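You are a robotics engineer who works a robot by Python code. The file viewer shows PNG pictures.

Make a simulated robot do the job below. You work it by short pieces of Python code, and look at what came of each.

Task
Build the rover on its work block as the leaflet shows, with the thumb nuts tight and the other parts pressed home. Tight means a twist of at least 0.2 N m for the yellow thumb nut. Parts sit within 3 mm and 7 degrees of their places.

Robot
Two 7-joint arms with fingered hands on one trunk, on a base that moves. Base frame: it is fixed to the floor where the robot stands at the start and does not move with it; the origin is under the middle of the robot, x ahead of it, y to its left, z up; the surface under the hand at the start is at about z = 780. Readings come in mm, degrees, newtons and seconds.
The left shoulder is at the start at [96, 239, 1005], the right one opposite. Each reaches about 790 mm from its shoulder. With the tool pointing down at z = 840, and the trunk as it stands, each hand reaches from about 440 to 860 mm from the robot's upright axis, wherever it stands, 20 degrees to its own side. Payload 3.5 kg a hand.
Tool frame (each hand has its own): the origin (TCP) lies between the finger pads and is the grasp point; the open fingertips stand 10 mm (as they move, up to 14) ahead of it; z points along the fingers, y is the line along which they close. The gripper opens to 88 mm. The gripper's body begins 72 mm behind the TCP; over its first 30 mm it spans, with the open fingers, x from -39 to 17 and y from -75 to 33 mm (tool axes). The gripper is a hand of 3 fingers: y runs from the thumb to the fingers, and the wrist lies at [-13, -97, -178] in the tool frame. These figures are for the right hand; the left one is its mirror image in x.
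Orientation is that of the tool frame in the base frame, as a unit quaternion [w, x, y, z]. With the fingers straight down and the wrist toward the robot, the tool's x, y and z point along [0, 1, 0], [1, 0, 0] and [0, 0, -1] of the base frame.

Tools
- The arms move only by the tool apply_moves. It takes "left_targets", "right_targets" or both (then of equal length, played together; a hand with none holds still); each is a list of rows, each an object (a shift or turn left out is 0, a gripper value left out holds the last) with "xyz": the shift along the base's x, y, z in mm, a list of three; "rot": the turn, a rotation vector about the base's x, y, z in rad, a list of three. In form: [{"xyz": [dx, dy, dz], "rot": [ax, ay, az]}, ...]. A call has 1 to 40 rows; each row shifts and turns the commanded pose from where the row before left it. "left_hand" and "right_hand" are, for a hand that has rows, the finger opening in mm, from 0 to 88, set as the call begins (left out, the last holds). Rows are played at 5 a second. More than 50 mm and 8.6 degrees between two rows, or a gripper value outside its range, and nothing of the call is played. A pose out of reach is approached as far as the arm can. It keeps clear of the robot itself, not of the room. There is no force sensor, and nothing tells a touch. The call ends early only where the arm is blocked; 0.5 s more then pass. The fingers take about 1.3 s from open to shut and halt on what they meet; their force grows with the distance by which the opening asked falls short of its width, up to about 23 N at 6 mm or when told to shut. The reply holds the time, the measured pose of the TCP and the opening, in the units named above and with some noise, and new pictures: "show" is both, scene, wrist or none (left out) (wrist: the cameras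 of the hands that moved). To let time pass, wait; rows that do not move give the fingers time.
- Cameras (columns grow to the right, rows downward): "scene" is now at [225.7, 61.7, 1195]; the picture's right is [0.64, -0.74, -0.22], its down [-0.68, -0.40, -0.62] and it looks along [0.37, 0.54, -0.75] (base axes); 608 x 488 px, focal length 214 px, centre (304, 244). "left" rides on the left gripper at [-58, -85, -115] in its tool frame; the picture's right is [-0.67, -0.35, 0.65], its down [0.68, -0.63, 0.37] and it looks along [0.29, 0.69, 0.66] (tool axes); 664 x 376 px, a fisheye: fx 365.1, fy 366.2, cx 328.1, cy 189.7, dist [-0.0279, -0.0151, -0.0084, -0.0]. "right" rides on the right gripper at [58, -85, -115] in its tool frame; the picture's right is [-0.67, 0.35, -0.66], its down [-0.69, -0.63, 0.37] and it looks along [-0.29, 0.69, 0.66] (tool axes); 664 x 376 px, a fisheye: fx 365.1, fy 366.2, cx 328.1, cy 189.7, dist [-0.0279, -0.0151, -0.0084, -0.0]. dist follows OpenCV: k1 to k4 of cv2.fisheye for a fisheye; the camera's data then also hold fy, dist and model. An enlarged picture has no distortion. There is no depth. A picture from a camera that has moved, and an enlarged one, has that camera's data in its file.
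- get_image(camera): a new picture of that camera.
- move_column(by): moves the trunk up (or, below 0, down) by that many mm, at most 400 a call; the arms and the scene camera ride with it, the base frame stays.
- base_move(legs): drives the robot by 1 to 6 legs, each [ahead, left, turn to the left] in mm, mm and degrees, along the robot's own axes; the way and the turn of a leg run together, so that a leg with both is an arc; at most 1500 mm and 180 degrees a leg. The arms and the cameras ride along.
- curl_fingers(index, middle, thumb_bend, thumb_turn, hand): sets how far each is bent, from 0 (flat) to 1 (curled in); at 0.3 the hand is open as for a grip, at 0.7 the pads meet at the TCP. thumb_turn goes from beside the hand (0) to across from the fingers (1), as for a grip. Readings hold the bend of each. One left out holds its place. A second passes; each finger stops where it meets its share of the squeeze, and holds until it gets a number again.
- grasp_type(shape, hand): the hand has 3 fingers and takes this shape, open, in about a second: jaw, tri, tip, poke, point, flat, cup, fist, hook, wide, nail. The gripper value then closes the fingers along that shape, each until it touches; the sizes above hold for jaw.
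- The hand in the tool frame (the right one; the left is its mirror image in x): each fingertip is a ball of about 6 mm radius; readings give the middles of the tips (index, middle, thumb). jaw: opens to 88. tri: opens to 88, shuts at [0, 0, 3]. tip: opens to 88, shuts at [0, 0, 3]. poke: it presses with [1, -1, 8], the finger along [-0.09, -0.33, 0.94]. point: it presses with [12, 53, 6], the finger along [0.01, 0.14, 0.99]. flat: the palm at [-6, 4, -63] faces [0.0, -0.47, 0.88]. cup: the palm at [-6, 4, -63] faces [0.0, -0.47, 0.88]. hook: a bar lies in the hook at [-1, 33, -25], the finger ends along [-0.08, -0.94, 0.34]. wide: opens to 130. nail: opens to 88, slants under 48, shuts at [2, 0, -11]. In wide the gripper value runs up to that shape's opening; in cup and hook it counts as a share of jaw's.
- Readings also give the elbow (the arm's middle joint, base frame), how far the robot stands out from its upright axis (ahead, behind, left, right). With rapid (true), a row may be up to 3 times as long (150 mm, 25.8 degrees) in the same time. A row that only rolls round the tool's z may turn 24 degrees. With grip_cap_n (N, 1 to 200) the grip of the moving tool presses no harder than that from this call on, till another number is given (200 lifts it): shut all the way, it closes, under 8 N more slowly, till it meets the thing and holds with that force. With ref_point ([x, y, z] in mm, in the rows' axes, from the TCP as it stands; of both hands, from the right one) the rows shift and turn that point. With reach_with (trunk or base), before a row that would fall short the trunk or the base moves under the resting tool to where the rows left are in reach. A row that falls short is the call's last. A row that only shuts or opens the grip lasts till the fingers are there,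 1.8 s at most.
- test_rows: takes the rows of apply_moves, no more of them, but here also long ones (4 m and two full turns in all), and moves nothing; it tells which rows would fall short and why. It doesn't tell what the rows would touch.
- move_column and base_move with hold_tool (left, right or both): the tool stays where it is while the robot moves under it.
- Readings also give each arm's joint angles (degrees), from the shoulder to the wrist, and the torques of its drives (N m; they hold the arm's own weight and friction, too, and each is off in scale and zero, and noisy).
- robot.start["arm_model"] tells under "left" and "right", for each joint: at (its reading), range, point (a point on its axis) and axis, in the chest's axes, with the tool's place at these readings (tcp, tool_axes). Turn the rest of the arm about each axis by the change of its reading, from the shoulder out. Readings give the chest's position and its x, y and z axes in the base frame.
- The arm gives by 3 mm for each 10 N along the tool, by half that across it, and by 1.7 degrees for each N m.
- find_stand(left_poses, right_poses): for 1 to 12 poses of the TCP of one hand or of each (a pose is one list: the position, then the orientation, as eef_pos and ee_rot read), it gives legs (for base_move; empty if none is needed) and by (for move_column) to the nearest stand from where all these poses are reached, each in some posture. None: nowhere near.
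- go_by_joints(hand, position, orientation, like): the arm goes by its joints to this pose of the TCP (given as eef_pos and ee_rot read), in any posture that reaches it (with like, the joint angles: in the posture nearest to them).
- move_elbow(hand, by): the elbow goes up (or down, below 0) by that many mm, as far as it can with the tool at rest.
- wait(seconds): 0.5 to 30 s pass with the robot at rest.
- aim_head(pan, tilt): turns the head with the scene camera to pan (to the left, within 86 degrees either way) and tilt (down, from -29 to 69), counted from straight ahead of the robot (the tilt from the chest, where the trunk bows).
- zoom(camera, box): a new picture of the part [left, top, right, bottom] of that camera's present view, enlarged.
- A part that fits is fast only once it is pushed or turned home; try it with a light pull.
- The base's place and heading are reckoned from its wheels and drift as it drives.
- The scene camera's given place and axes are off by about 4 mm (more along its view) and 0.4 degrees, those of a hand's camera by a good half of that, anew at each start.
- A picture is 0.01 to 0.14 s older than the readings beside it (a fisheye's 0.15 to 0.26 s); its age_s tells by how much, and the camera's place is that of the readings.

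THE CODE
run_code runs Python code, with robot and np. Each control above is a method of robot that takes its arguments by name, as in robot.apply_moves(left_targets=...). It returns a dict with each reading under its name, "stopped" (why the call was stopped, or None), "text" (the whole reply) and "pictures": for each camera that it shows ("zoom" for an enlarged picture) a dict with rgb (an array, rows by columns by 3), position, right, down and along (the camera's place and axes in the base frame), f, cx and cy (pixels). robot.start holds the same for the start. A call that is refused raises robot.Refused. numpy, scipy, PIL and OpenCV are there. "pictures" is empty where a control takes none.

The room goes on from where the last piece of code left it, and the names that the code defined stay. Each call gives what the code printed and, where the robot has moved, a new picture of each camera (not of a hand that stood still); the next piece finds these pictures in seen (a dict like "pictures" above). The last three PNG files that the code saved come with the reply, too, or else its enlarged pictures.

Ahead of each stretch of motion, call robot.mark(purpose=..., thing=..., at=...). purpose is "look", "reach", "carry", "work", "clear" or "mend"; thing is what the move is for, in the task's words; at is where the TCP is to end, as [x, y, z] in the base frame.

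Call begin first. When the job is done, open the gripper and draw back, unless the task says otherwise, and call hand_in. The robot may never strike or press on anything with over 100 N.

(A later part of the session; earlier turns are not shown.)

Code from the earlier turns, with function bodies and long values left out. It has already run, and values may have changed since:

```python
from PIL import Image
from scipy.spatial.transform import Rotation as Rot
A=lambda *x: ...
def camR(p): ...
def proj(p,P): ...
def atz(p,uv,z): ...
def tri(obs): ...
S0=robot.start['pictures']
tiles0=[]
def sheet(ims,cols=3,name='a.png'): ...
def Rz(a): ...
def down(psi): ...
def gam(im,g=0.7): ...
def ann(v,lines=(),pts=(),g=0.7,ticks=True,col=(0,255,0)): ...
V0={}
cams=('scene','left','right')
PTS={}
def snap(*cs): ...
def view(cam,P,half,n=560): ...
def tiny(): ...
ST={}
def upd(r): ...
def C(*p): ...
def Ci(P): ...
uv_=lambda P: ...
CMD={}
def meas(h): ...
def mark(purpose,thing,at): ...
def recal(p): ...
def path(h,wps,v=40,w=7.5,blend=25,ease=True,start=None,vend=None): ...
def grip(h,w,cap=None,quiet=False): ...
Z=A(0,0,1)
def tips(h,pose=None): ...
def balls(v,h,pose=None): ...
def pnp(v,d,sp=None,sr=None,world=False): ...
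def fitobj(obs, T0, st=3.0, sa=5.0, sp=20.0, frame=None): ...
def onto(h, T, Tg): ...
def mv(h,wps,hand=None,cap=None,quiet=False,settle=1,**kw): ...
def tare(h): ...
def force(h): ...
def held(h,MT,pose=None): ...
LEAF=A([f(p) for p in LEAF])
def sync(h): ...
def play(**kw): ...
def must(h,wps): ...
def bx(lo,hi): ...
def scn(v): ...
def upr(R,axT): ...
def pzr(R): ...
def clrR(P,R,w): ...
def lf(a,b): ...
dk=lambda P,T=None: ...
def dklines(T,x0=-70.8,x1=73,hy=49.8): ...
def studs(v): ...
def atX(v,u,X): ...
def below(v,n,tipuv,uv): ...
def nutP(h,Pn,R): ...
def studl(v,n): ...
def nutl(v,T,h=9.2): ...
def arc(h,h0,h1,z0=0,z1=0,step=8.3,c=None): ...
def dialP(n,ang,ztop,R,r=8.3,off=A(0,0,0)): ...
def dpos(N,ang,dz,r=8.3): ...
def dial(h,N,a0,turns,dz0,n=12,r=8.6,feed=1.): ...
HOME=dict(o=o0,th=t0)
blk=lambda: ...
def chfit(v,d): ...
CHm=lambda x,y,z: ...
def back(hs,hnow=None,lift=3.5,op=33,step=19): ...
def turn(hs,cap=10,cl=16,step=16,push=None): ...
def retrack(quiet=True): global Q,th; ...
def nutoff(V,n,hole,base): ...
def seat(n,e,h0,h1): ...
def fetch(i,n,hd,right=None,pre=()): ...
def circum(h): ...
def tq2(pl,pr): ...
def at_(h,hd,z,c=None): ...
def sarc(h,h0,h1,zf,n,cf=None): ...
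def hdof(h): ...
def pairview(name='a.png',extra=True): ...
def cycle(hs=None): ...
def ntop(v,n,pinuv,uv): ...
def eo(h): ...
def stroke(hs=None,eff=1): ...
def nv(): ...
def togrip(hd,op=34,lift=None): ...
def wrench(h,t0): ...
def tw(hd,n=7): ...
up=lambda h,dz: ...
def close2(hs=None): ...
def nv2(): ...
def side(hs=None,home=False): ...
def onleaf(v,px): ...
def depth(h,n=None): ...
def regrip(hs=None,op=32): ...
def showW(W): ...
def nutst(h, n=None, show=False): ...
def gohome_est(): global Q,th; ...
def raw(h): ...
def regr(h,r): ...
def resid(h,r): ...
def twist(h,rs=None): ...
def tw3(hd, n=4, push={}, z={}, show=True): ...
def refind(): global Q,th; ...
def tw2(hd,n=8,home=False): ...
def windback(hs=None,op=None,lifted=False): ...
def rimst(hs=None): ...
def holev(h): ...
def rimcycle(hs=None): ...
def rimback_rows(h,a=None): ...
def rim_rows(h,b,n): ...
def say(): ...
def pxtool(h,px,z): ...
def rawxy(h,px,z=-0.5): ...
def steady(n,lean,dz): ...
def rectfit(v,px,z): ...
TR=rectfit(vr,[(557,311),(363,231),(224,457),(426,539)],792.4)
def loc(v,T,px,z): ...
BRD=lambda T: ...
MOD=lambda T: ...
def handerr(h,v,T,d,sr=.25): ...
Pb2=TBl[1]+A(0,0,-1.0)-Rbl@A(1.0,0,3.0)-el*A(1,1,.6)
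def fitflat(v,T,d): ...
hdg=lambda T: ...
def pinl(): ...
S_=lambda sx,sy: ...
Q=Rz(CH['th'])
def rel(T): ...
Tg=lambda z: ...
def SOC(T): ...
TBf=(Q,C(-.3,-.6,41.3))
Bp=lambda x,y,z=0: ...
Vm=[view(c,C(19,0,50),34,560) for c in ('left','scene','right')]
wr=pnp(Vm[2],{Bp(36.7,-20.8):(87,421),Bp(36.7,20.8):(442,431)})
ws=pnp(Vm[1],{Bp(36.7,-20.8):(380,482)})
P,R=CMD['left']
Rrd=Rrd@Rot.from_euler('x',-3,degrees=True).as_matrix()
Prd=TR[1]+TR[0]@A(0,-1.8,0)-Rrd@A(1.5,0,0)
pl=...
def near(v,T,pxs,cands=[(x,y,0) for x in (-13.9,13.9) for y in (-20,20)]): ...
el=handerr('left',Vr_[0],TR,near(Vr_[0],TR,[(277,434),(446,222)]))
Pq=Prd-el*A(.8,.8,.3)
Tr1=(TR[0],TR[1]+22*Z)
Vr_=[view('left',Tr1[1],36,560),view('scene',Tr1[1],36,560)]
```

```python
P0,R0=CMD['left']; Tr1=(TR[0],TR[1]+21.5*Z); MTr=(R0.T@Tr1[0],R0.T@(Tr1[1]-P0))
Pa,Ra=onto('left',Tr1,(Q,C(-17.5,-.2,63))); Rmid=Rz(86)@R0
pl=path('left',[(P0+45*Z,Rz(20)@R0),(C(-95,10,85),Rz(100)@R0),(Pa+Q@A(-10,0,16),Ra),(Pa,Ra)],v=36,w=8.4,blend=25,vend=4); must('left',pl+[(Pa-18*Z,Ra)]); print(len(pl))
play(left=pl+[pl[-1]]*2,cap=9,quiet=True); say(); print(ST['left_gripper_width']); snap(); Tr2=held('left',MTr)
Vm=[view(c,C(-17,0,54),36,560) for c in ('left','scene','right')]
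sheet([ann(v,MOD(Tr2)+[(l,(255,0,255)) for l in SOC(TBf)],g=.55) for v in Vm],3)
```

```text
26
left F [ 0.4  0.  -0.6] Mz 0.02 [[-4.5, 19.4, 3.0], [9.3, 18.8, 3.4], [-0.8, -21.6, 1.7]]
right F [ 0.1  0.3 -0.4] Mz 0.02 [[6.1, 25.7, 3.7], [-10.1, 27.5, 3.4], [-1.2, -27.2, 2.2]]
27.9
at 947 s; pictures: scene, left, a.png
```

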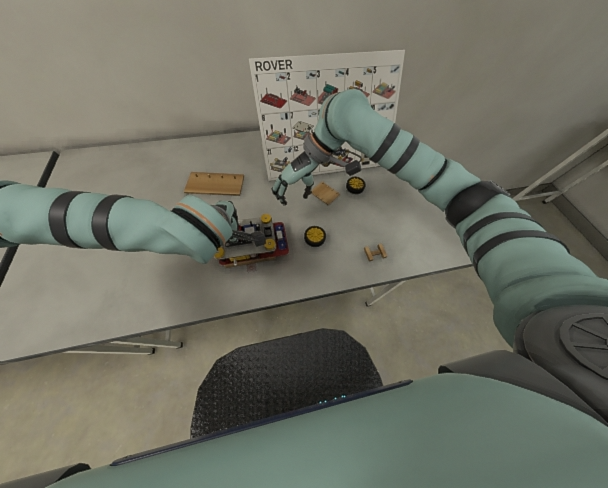

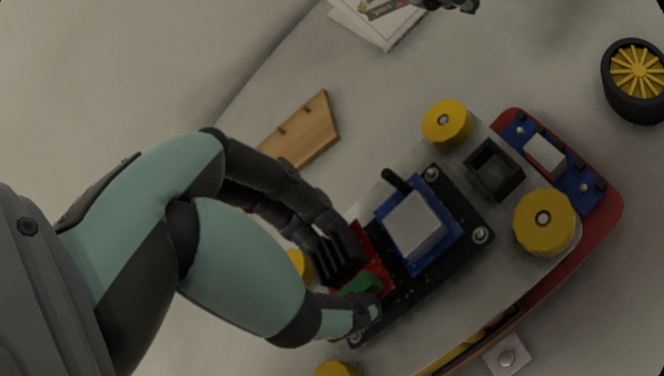

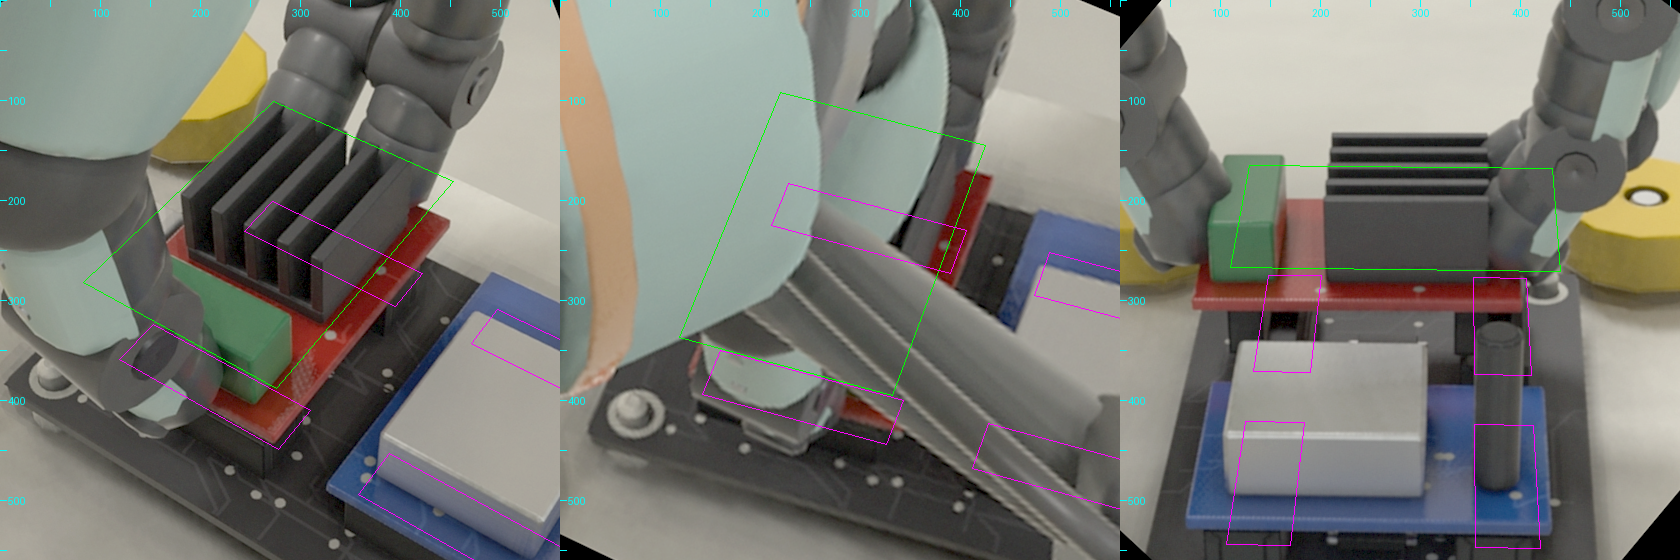

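```python
Bl=lambda x,y:(19.2+x,-.4+y,51.6)
wl=pnp(Vm[0],{Bl(-13.9,-20):(329,487),Bl(-13.9,20):(491,272)}); wr=pnp(Vm[2],{Bl(13.9,-20):(66,522),Bl(13.9,20):(431,526),Bp(-36.7,20.8):(423,294)}); ws=pnp(Vm[1],{Bp(-36.7,-20.8):(75,413)})
Tr2=fitobj([(wl,{(13.9,-20,0):(274,441),(13.9,20,0):(451,221),(9.6,-3.9,12):(321,262),(-9.6,-3.9,12):(181,190),(9.6,14.8,12):(411,163)}),(wr,{(13.9,-20,0):(72,298),(13.9,20,0):(407,302),(9.6,-3.9,12):(204,198),(9.6,14.8,12):(367,198),(-9.6,-3.9,12):(211,133),(-9.6,14.8,12):(367,134)}),(ws,{(13.9,20,0):(434,176)})],Tr2,st=8)
rel(Tr2); print([((t-Tr2[1])@Tr2[0]).round(1) for t in tips('left')]); print([Ci(Tr2[1]+Tr2[0]@A(x,y,-10.3)).round(1) for x in (10,-10) for y in (13.85,-13.85)])
v=view('scene',C(-17,0,47),36,560) 
print('socket corner',Ci(atz(wl,(268,477),811+41.3)),meas('left')[0]-CMD['left'][0]); tiny()
```

```text
pnp left [ 0.92 -0.35  0.3  -0.04  0.04 -0.31] px [0.6 0.7]
pnp right [ 4.55  0.47 -0.93  0.21  0.39  0.58] px [0.9 1.6 1.7]
pnp scene [-0.21 -0.55 -0.34 -0.11  0.06 -0.03] px [0.3]
fit px [array([3.5, 1.5, 3.5, 3.7, 4.5]), array([2.9, 5.1, 1.6, 5.7, 5.1, 5. ]), array([6.3])] sd [0.08 0.11 0.1  0.41 0.3  0.26]
at [-14.2  -3.2  60.2] rot [-0.  -0.5 -0. ]
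[array([ 2.7, 20.2,  4.8]), array([-11.2,  19.7,   4.5]), array([ -1. , -20.8,   4. ])]
[array([-4.1, 10.6, 50. ]), array([ -4.1, -17.1,  50. ]), array([-24.1,  10.6,  49.8]), array([-24.1, -17.1,  49.8])]
socket corner [ -5.07 -17.67  41.28] [-2.15 -0.51 -1.12]
at 947 s; pictures: a.png
```

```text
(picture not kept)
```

```python
Vw=[view('right',C(5,0,50),58,900),view('left',C(5,-8,50),62,900)]
sheet([ann(Vw[0],g=.55)],1,'b.png'); sheet([ann(Vw[1],g=.55)],1,'c.png')
```

```text
at 947 s; pictures: b.png, c.png
```

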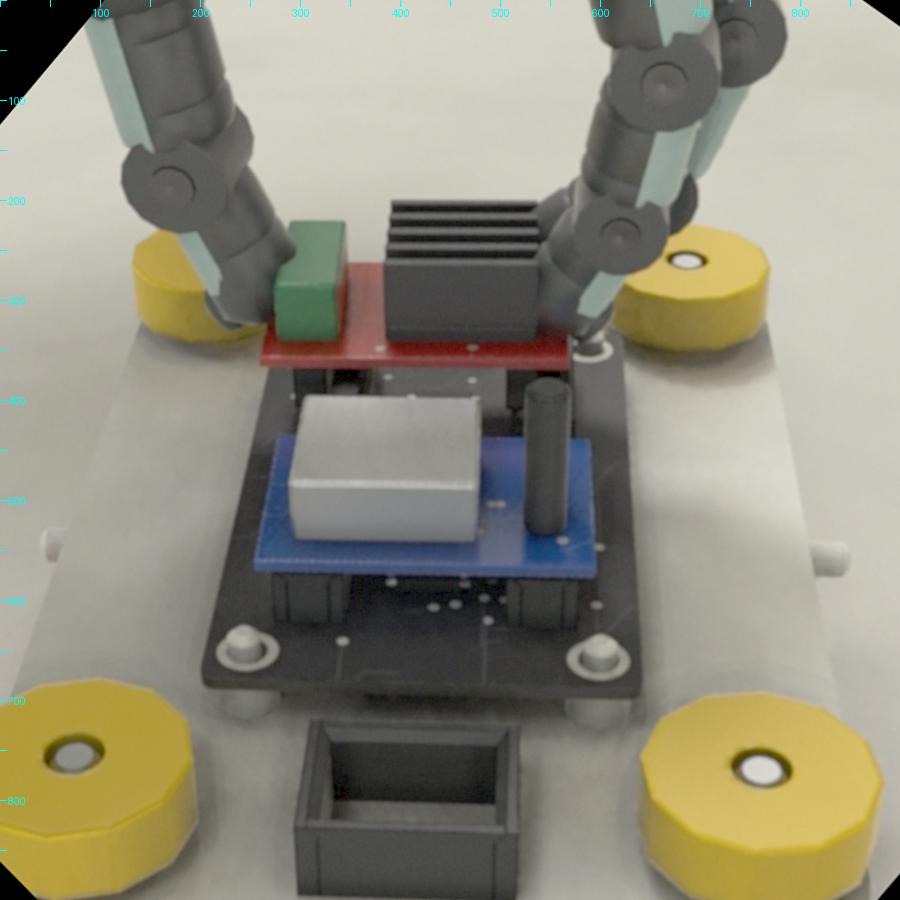

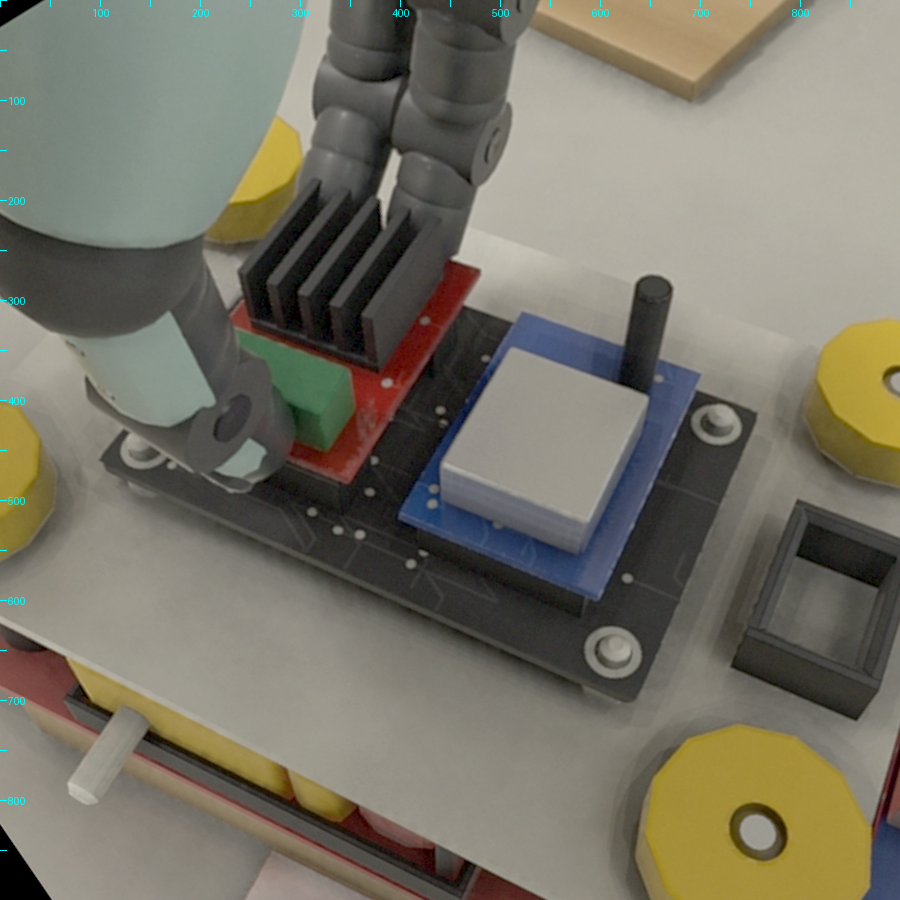

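```python
wr=pnp(Vw[0],{Bp(36.7,-20.8):(247,651),Bp(36.7,20.8):(598,660),Bp(-36.7,20.8):(587,349)}); wl=pnp(Vw[1],{Bp(36.7,-20.8):(612,651),Bp(36.7,20.8):(716,424),Bp(-36.7,-20.8):(144,452)})
for nm,a_,b_ in (('red FR',(261,357),(349,479)),('red FL',(571,359),(481,270)),('blue FR',(255,564),(598,594)),('blue FL',(596,568),(701,374)),('blue RL',(590,440),(522,312)),('blue RR',(277,435),(399,516)),('hs',(384,259),(373,319)),('hs rear',(391,201),(240,273))):
    X,r_=tri([(wr,a_),(wl,b_)]); print(nm,Ci(X).round(1),r_)
print('rear socket corner',Ci(atz(wl,(343,514),811+41.3)).round(1),'front socket corner',Ci(atz(wl,(583,614),811+41.3)).round(1))
Tr2=fitobj([(wl,{(13.9,-20,0):(349,479),(13.9,20,0):(481,270),(9.6,-3.9,12):(373,319),(-9.6,-3.9,12):(240,273)}),(wr,{(13.9,-20,0):(261,357),(13.9,20,0):(571,359),(9.6,-3.9,12):(384,259),(-9.6,-3.9,12):(391,201)})],Tr2,st=8); rel(Tr2); tiny()
```

```text
pnp right [ 2.39  1.58  0.34 -0.07 -0.2   0.44] px [0.1 0.9 0.9]
pnp left [ 1.47 -0.81 -0.71  0.11 -0.05  0.23] px [1.3 1.5 0.5]
red FR [ -0.3 -23.1  60.1] [0.17 0.17]
red FL [-0.9 16.7 60.3] [0.19 0.19]
blue FR [ 32.7 -20.2  51.5] [0.18 0.18]
blue FL [32.6 19.5 51.7] [0.12 0.12]
blue RL [ 4.8 19.3 51.7] [0.18 0.18]
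blue RR [  5.2 -20.8  51.8] [0.05 0.05]
hs [-4.6 -7.5 72.1] [0.33 0.33]
hs rear [-24.   -7.6  71.2] [0. 0.]
rear socket corner [ -5.5 -18.1  41.3] front socket corner [ 30.8 -18.   41.3]
fit px [array([1.3, 1.9, 4.4, 1.5]), array([3.1, 2.1, 1.7, 1.4])] sd [0.11 0.14 0.14 0.55 0.4  0.36]
at [-14.2  -3.5  59.7] rot [ 0.5 -2.   0.9]
at 947 s; pictures: a.png
```

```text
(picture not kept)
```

```python
Tr2=(Rot.from_rotvec(Q@np.radians(A(.3,-1.3,.7))).as_matrix()@Q,C(-14.35,-3.35,59.9))
Pa,Ra=onto('left',Tr2,(Q,C(-17.5,-.45,59.3))); P0,R0=CMD['left']
play(left=[(P0+(Pa-P0)*.45,R0),(P0+(Pa-P0)*.9,Ra),(Pa,Ra),(Pa,Ra),(Pa,Ra)],quiet=True); snap()
Vw=[view('right',C(5,0,50),58,900),view('left',C(5,-8,50),62,900)]
sheet([ann(Vw[0],g=.55).crop((150,150,700,750)),ann(Vw[1],g=.55).crop((80,150,800,750))],2)
```

```text
at 948 s; pictures: scene, left, a.png
```

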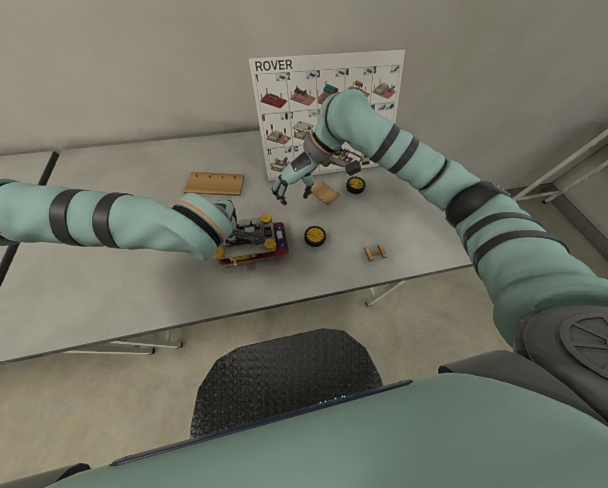

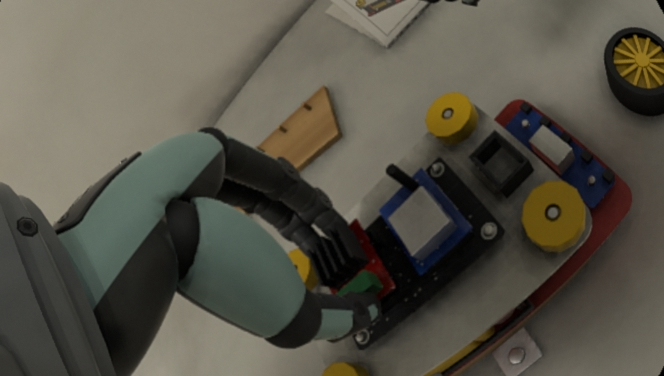

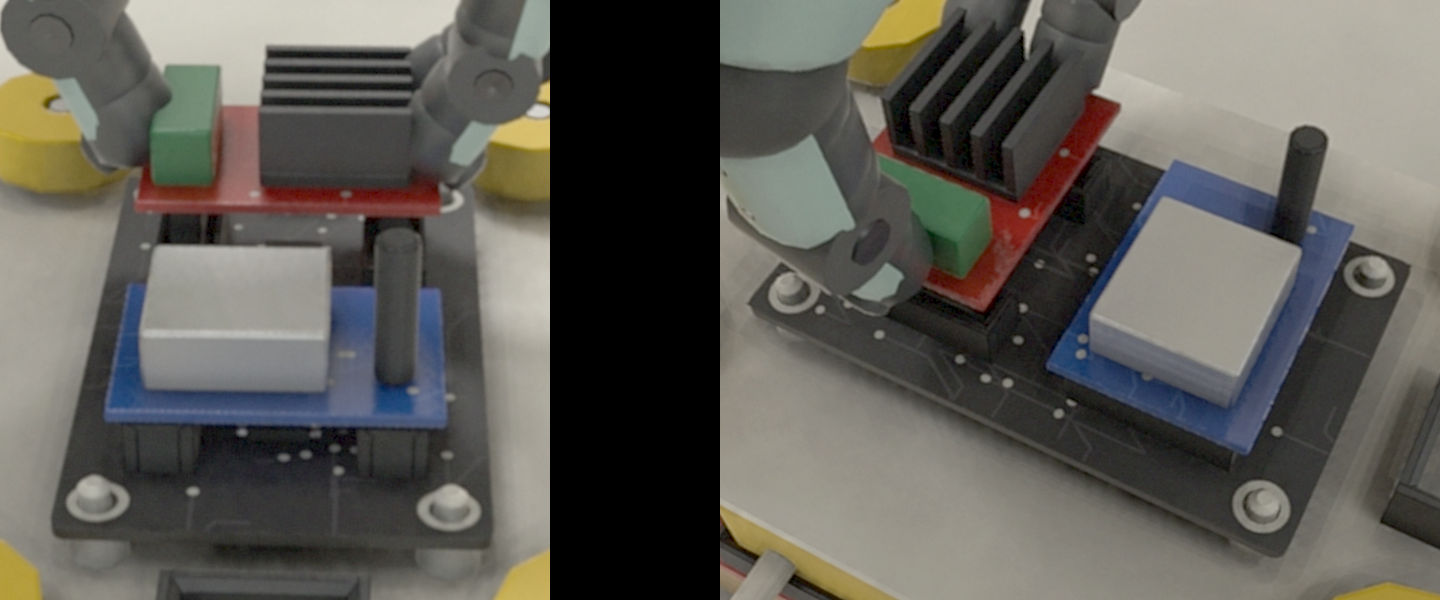

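```python
o1=A(150,150); o2=A(80-720,150); r_=lambda p:tuple(A(p)+o1); l_=lambda p:tuple(A(p)+o2)
wr=pnp(Vw[0],{Bp(36.7,-20.8):r_((98,501)),Bp(36.7,20.8):r_((448,509)),Bp(-36.7,20.8):r_((437,199))}); wl=pnp(Vw[1],{Bp(36.7,-20.8):l_((1261,506)),Bp(36.7,20.8):l_((1368,277)),Bp(-36.7,-20.8):l_((794,292))})
X1=Ci(tri([(wr,r_((135,203))),(wl,l_((983,307)))])[0]); X2=Ci(tri([(wr,r_((439,206))),(wl,l_((1120,103)))])[0]); print(X1,X2)
e=(X1+X2)/2-A(-3.6,-.45,0); print('off',e)
if np.abs(e[:2]).max()<1.3:
    P,R=CMD['left']; P=P-Q@A(e[0],e[1],0)*.8; tare('left'); mark('work','red module',P-8*Z); dz=e[2]-52.3
    play(left=[(P-z_*Z,R) for z_ in (.5,2,4,6,dz,dz)],quiet=True); force('left'); snap()
Vm=[view(c,C(-17,0,50),36,560) for c in ('left','right')]
sheet([ann(v,MOD((Q,C(-17.5,-.45,51.6))),g=.5) for v in Vm],3)
```

```text
pnp right [ 2.71  1.14  0.59 -0.08 -0.11  0.43] px [0.2 0.9 0.9]
pnp left [ 0.52  1.01 -1.51 -0.24 -0.26  0.51] px [0.1 0.7 0.7]
[ -4.2  -20.58  58.54] [-4.63 19.26 58.85]
off [-0.81 -0.21 58.7 ]
  push(chassis axes) [ 0.2  1.1 -1.2] moved [ 0.4   0.07 -6.77] asked [ 0.65  0.17 -6.4 ] tips [[-4.5, 19.4, 3.0], [9.3, 18.8, 3.4], [-0.8, -21.6, 1.7]]
at 949 s; pictures: scene, left, a.png
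```

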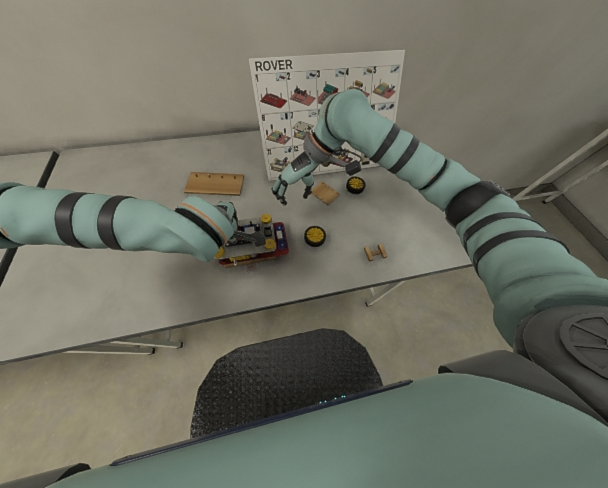

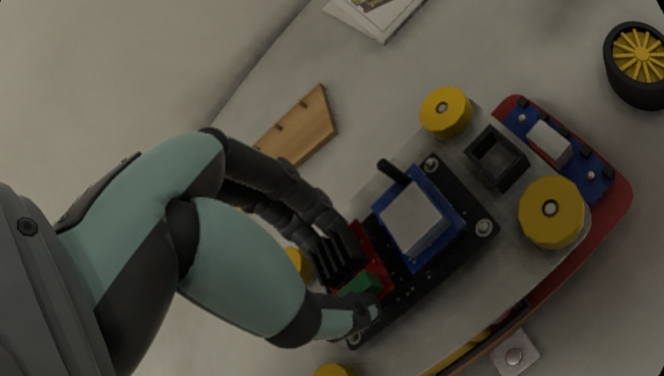

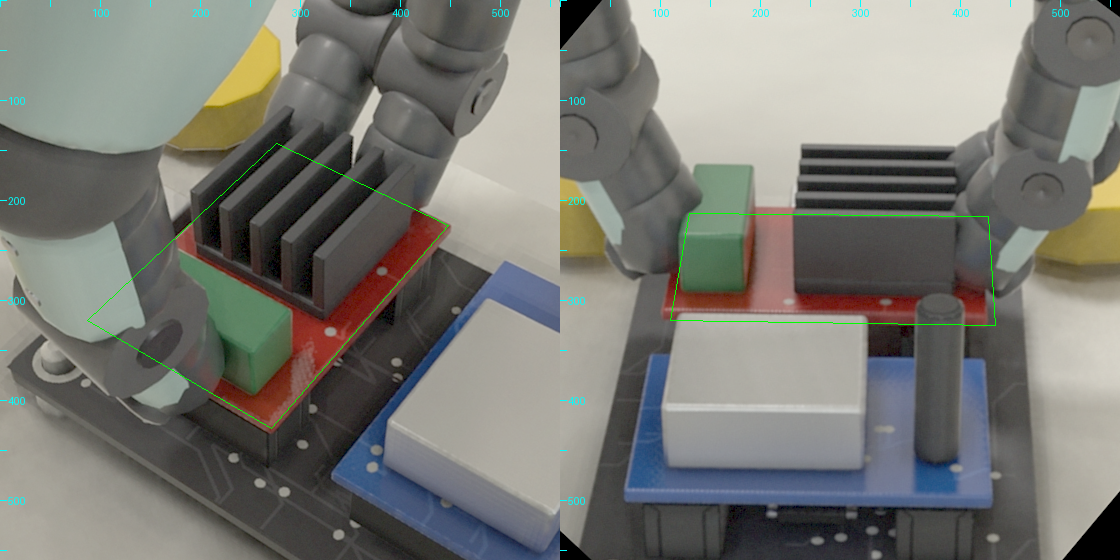

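```python
P,R=CMD['left']
play(left=[(P-z_*Z,R) for z_ in (1.5,3.5,5.5,7.2,8.3,8.3)],cap=200,quiet=True); force('left'); snap()
Vw=[view('right',C(5,0,50),58,900),view('left',C(5,-8,50),62,900)]
sheet([ann(Vw[0],g=.55).crop((150,150,700,750)),ann(Vw[1],g=.55).crop((80,150,800,750))],2)
```

```text
push(chassis axes) [  1.7   2.  -16.9] moved [ 0.22  2.13 -7.79] asked [  0.65   0.17 -14.7 ] tips [[-5.0, 17.7, 2.3], [9.1, 17.4, 1.7], [0.0, -22.2, 3.4]]
at 951 s; pictures: scene, a.png
```

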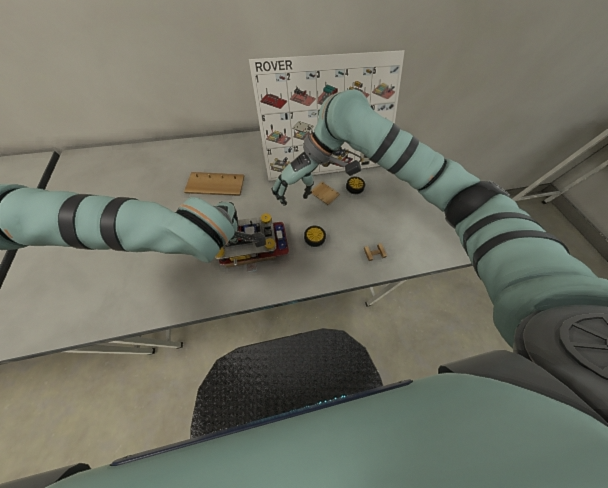

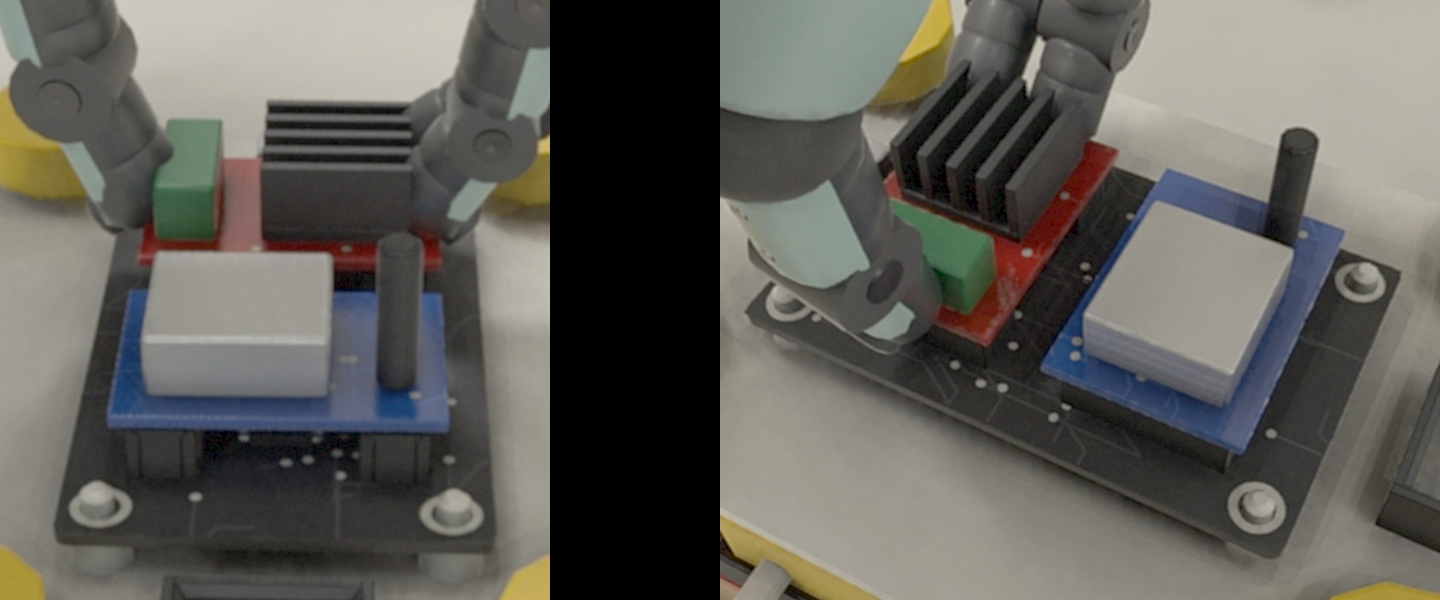

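```python
wr=pnp(Vw[0],{Bp(36.7,-20.8):r_((100,507)),Bp(36.7,20.8):r_((451,515))}); wl=pnp(Vw[1],{Bp(36.7,-20.8):l_((1256,508)),Bp(36.7,20.8):l_((1360,282)),Bp(-36.7,-20.8):l_((790,302))})
for a_,b_ in (((139,257),(985,340)),((441,260),(1117,150)),((109,414),(1243,447)),((449,420),(1345,232))): print(Ci(tri([(wr,r_(a_)),(wl,l_(b_))])[0]).round(1))
print({k:PTS[k].round(1).tolist() for k in PTS if k.startswith(('us','eye','wh'))}); print(list(V0.keys()))
US=A(882,252,790); ims=[]
for v in V0['us'] if isinstance(V0['us'],list) else [V0['us']]:
    v=recal(v); print(v['cam'],v['position'].round(0)); ims.append(ann(v,g=.7).resize((560,560)))
for cam in cams:
    try: ims.append(ann(view(cam,US,45,560),g=.7))
    except Exception as e: print(cam,'no')
ims.append(gam(view('scene',lf(.1,.83),32,560)['rgb'],.9))
sheet(ims,3)
```

```text
pnp right [ 1.09  0.41  0.75  0.14 -0.24  0.09] px [0.5 0.5]
pnp left [ 1.67  0.2  -0.55 -0.09 -0.06  0.47] px [0.8 0.7 0.3]
[ -3.7 -20.2  51.6]
[-3.8 19.7 51.7]
[ 32.7 -20.3  52.3]
[32.3 19.4 51.8]
{}
[('holder', 'scene'), ('holder', 'left'), ('holder', 'right'), ('motor1', 'scene'), ('motor1', 'left'), ('motor1', 'right'), ('us', 'scene'), ('us', 'left'), ('us', 'right'), ('line', 'scene'), ('line', 'left'), ('line', 'right'), ('motor2', 'scene'), ('motor2', 'left'), ('motor2', 'right'), ('cells', 'scene'), ('cells', 'left'), ('cells', 'right'), ('wheel1', 'scene'), ('wheel1', 'left'), ('wheel1', 'right'), ('wheel2', 'scene'), ('wheel2', 'left')]
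Traceback (most recent call last):
  File "code294", line 5, in <module>
    for v in V0['us'] if isinstance(V0['us'],list) else [V0['us']]:
                                    ~~^^^^^^
KeyError: 'us'
at 951 s; pictures: none, as the robot has not moved
```

```python
ims=[]; VU=[]
for cam in cams:
    v=recal(V0['us',cam]); VU.append(v); print(v['cam'],v['position'].round(0),v['rgb'].shape); ims.append(ann(v,g=.7))
for cam in ('scene',):
    v=view(cam,US,45,560); VU.append(v); ims.append(ann(v,g=.7))
ims.append(gam(view('scene',lf(.1,.83),32,560)['rgb'],.9)); ims.append(gam(view('scene',lf(.6,.85),40,560)['rgb'],.9))
sheet([np.array(Image.fromarray(i).resize((560,560))) if isinstance(i,np.ndarray) else i.resize((560,560)) for i in ims],3)
```

```text
scene [ 227.   70. 1191.] (560, 560, 3)
left [ 258.  389. 1232.] (560, 560, 3)
right [ 376.  139. 1237.] (560, 560, 3)
at 951 s; pictures: a.png
```

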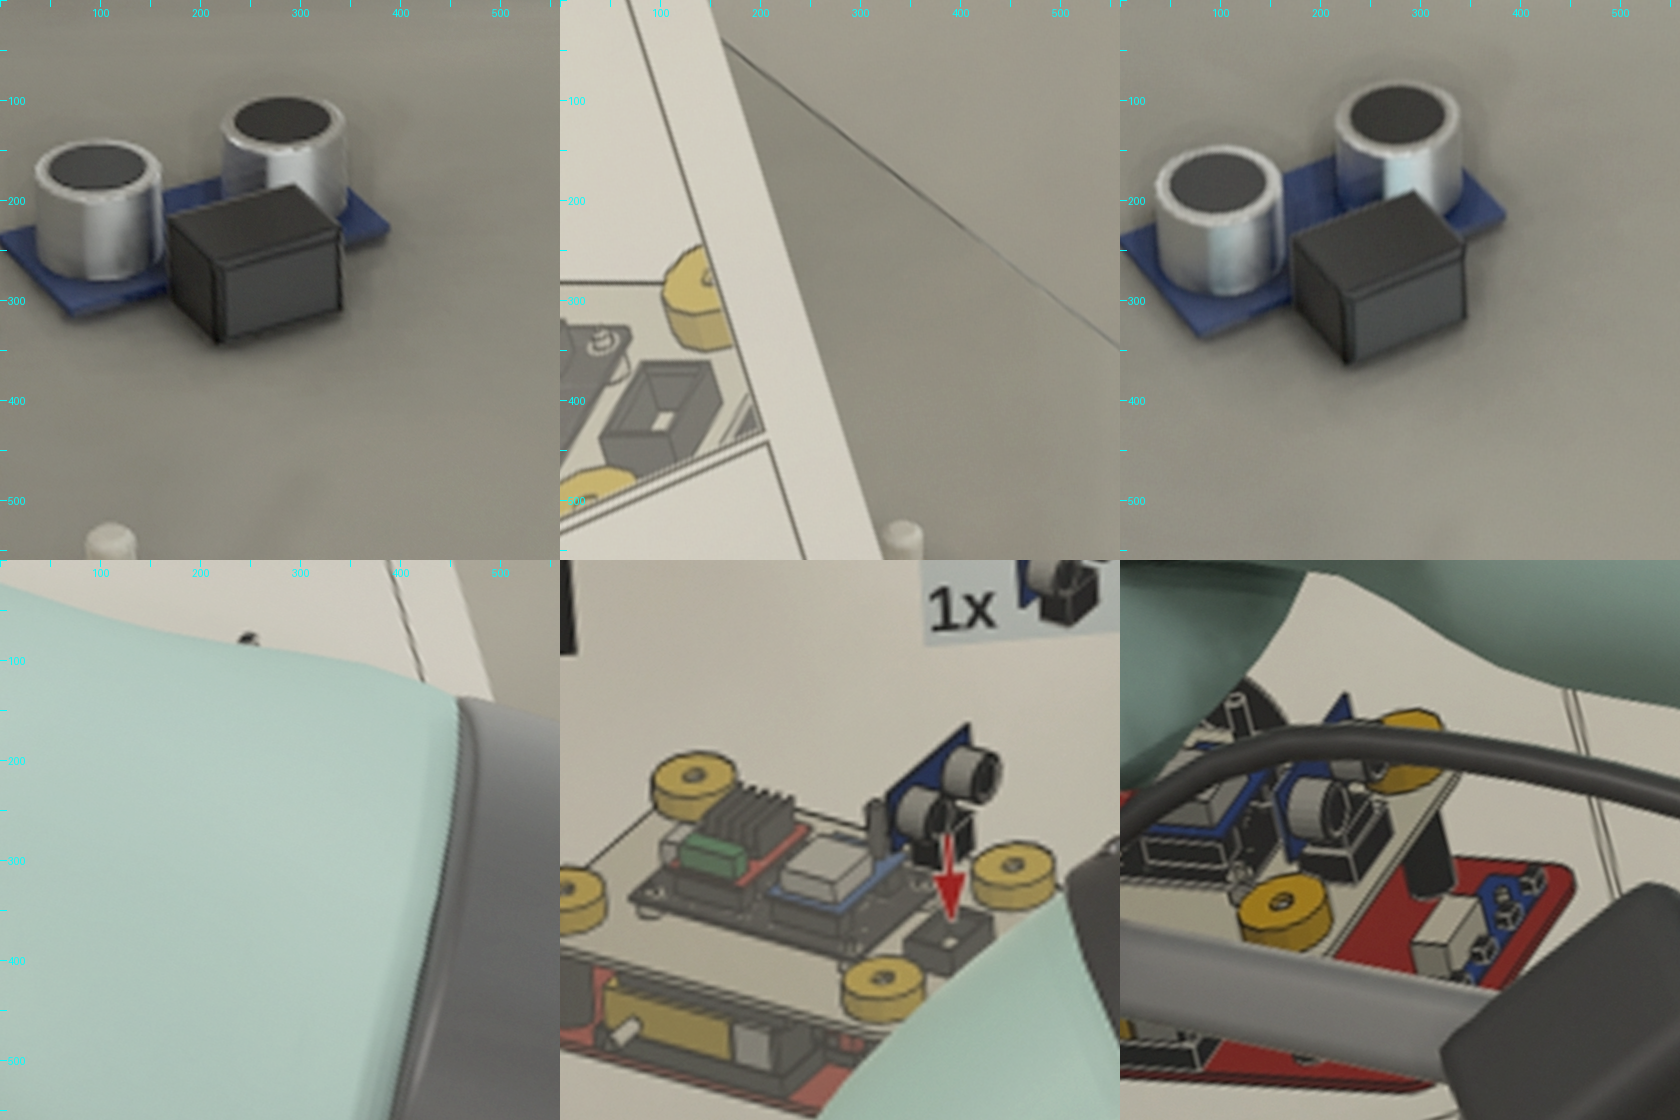

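```python
print(type(S0),list(S0)[:6] if isinstance(S0,dict) else len(S0), type(tiles0[0]), [ (t['cam'],t['position'].round(0).tolist(),t['rgb'].shape) for t in tiles0[:20:3]] if 'cam' in tiles0[0] else list(tiles0[0]))
print([ (uv_(p)) for p in LEAF], ST['stands out'],ST['trunk travel left (down, up)'],ST['chest position'])
st=robot.start['pictures']; ims=[]
for c in st:
    p=recal(dict(st[c],pos0=A(st[c]['position']),R0=camR(st[c]),Rv=np.eye(3),ep=0,cam=c)); ims.append(ann(p,[list(LEAF)+[LEAF[0]]],pts=[US],g=.8,ticks=False))
sheet(ims,2)
```

```text
<class 'dict'> ['scene', 'right', 'left'] <class 'dict'> ['position', 'right', 'down', 'along', 'f', 'cx', 'cy', 'age_s', 'rgb']
[array([713.23, 404.23, 795.86]), array([716.02,  -9.42, 787.61]), array([ 864.81,   -8.7 , 1048.36]), array([ 859.97,  406.3 , 1050.7 ])] [570.0, 230.0, 427.0, 457.0] [-200.0, 255.0] [-80.6, 444.1, 1121.4]
at 951 s; pictures: a.png
```

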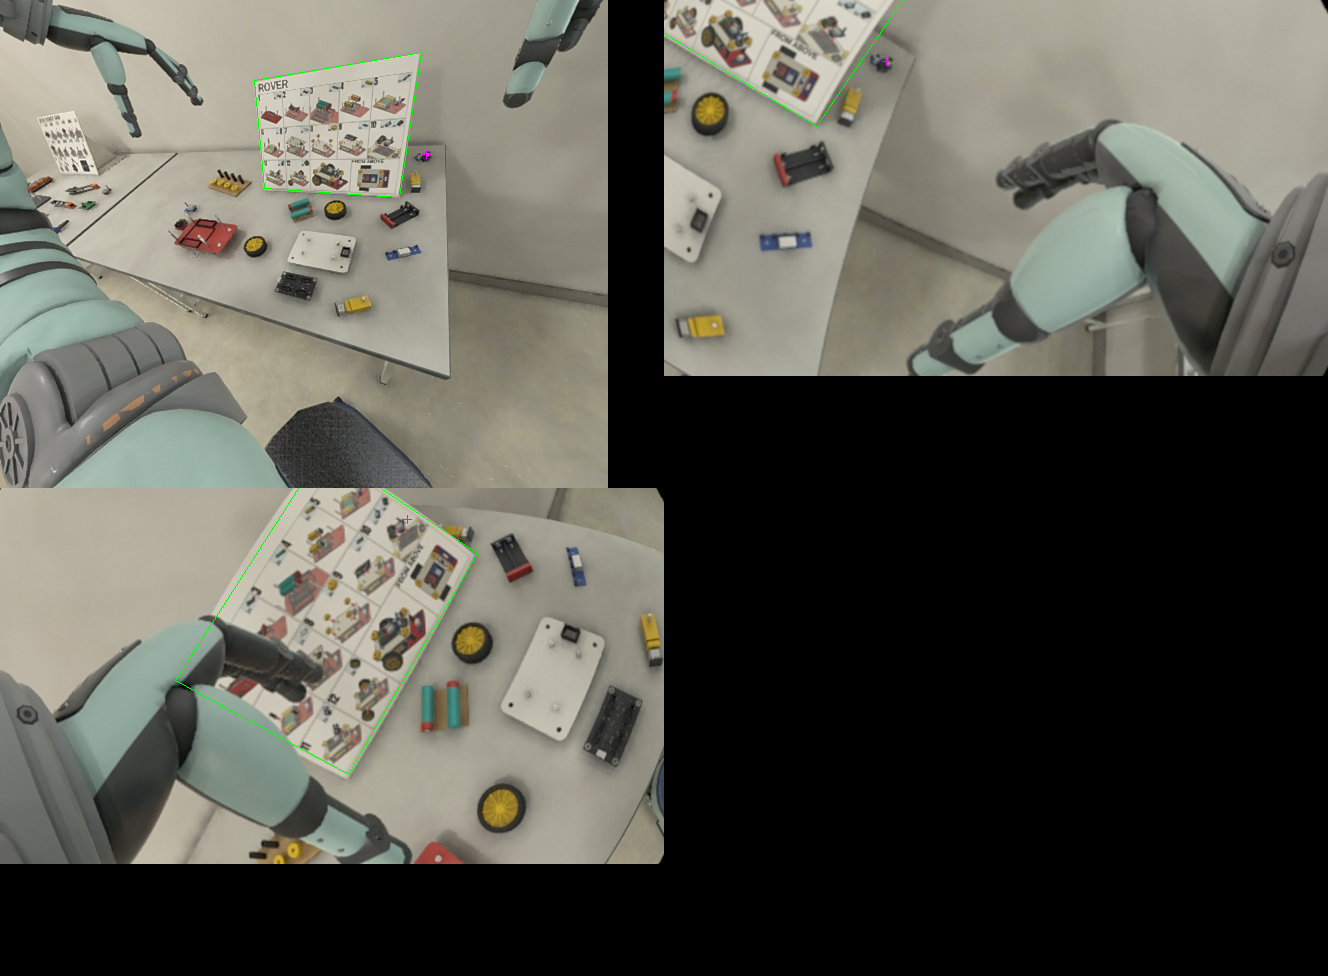

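```python
import inspect
print(CMD, meas('left'), meas('right'))
tiny()
```

```text
{'left': (array([285.91, 651.85, 862.76]), array([[-0.32,  0.95,  0.04],
       [ 0.95,  0.32,  0.04],
       [ 0.02,  0.05, -1.  ]])), 'right': (array([388.51, 525.3 , 891.02]), array([[-0.9 , -0.43,  0.  ],
       [-0.43,  0.9 ,  0.  ],
       [ 0.  ,  0.  , -1.  ]]))} (array([286.5, 651.7, 868.2]), array([[-0.32,  0.95,  0.04],
       [ 0.95,  0.32,  0.03],
       [ 0.02,  0.05, -1.  ]])) (array([389. , 524.4, 889.7]), array([[-0.9 , -0.43,  0.  ],
       [-0.43,  0.9 ,  0.  ],
       [-0.  ,  0.  , -1.  ]]))
at 951 s; pictures: a.png
```

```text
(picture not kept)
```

```python
sync('left')
P,R=CMD['left']
mark('clear','red module',P+A(0,0,75))
mv('left',[(P+A(0,0,6),R)],settle=0,quiet=True)
grip('left',44,quiet=True)
must('left',[(P+A(0,0,80),R)])
mv('left',[(P+A(0,0,80),R)],settle=1)
snap()
v=view('scene',C(15,0,30),115,800); v2=view('right',C(15,0,40),90,800)
sheet([v['rgb'],v2['rgb']],2)
```

```text
sync left [0.   0.16 0.3 ] read [ 0.59 -0.3   5.14]
left t 954.1 at [283.5 650.5 943.3] err [-2.41 -1.5   0.24] rot [0.01 0.34 0.04] w 45.2 q [  95   52  -79  133   88 -112  138] elb [ 106.  901. 1158.] trunk -200.0
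at 954 s; pictures: scene, left, a.png
```

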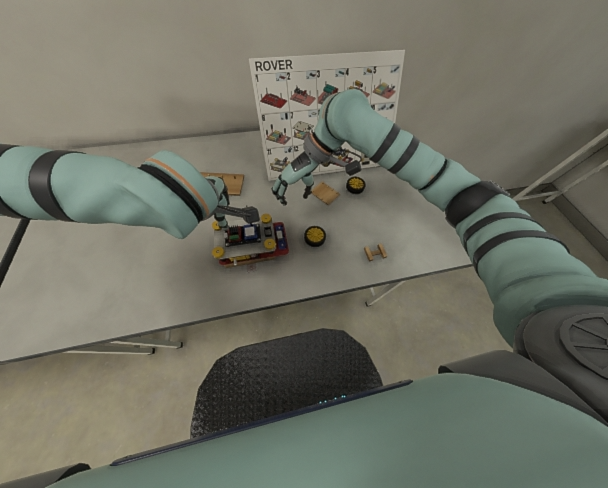

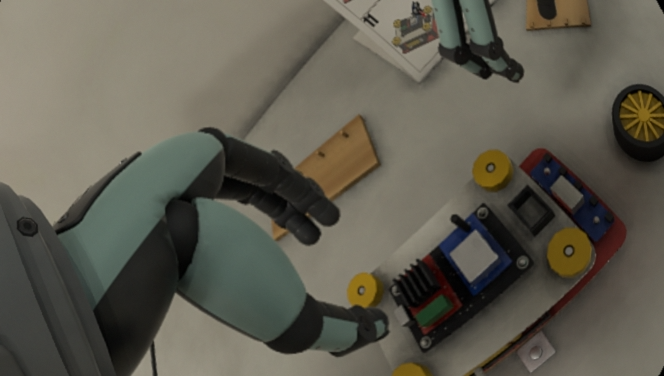

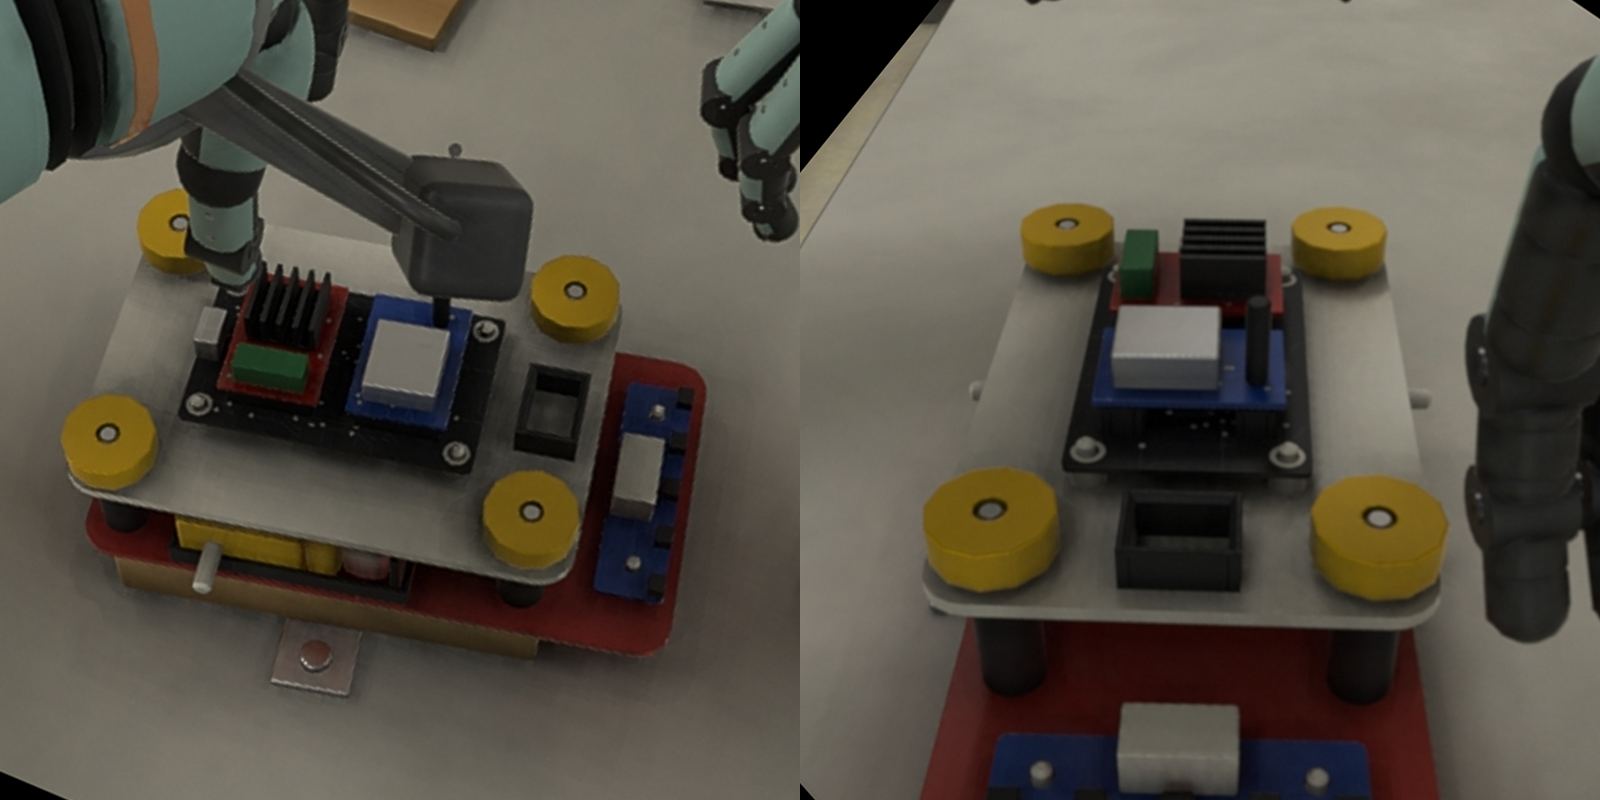

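```python
print(V0.keys()); print(US, uv_(US))
print(LEAF)
sheet([Image.fromarray(V0['us','scene']['rgb']).resize((700,700)),Image.fromarray(V0['us','right']['rgb']).resize((700,700))],2)
sheet([robot.start['pictures'][c]['rgb'] for c in ('scene','right')],2,'b.png')
```

```text
dict_keys([('holder', 'scene'), ('holder', 'left'), ('holder', 'right'), ('motor1', 'scene'), ('motor1', 'left'), ('motor1', 'right'), ('us', 'scene'), ('us', 'left'), ('us', 'right'), ('line', 'scene'), ('line', 'left'), ('line', 'right'), ('motor2', 'scene'), ('motor2', 'left'), ('motor2', 'right'), ('cells', 'scene'), ('cells', 'left'), ('cells', 'right'), ('wheel1', 'scene'), ('wheel1', 'left'), ('wheel1', 'right'), ('wheel2', 'scene'), ('wheel2', 'left')])
[882. 252. 790.] [915.   -64.86 790.  ]
[[ 531.97  623.79  795.86]
 [ 676.06  236.04  787.61]
 [ 815.63  287.61 1048.36]
 [ 669.15  675.92 1050.7 ]]
at 954 s; pictures: a.png, b.png
```

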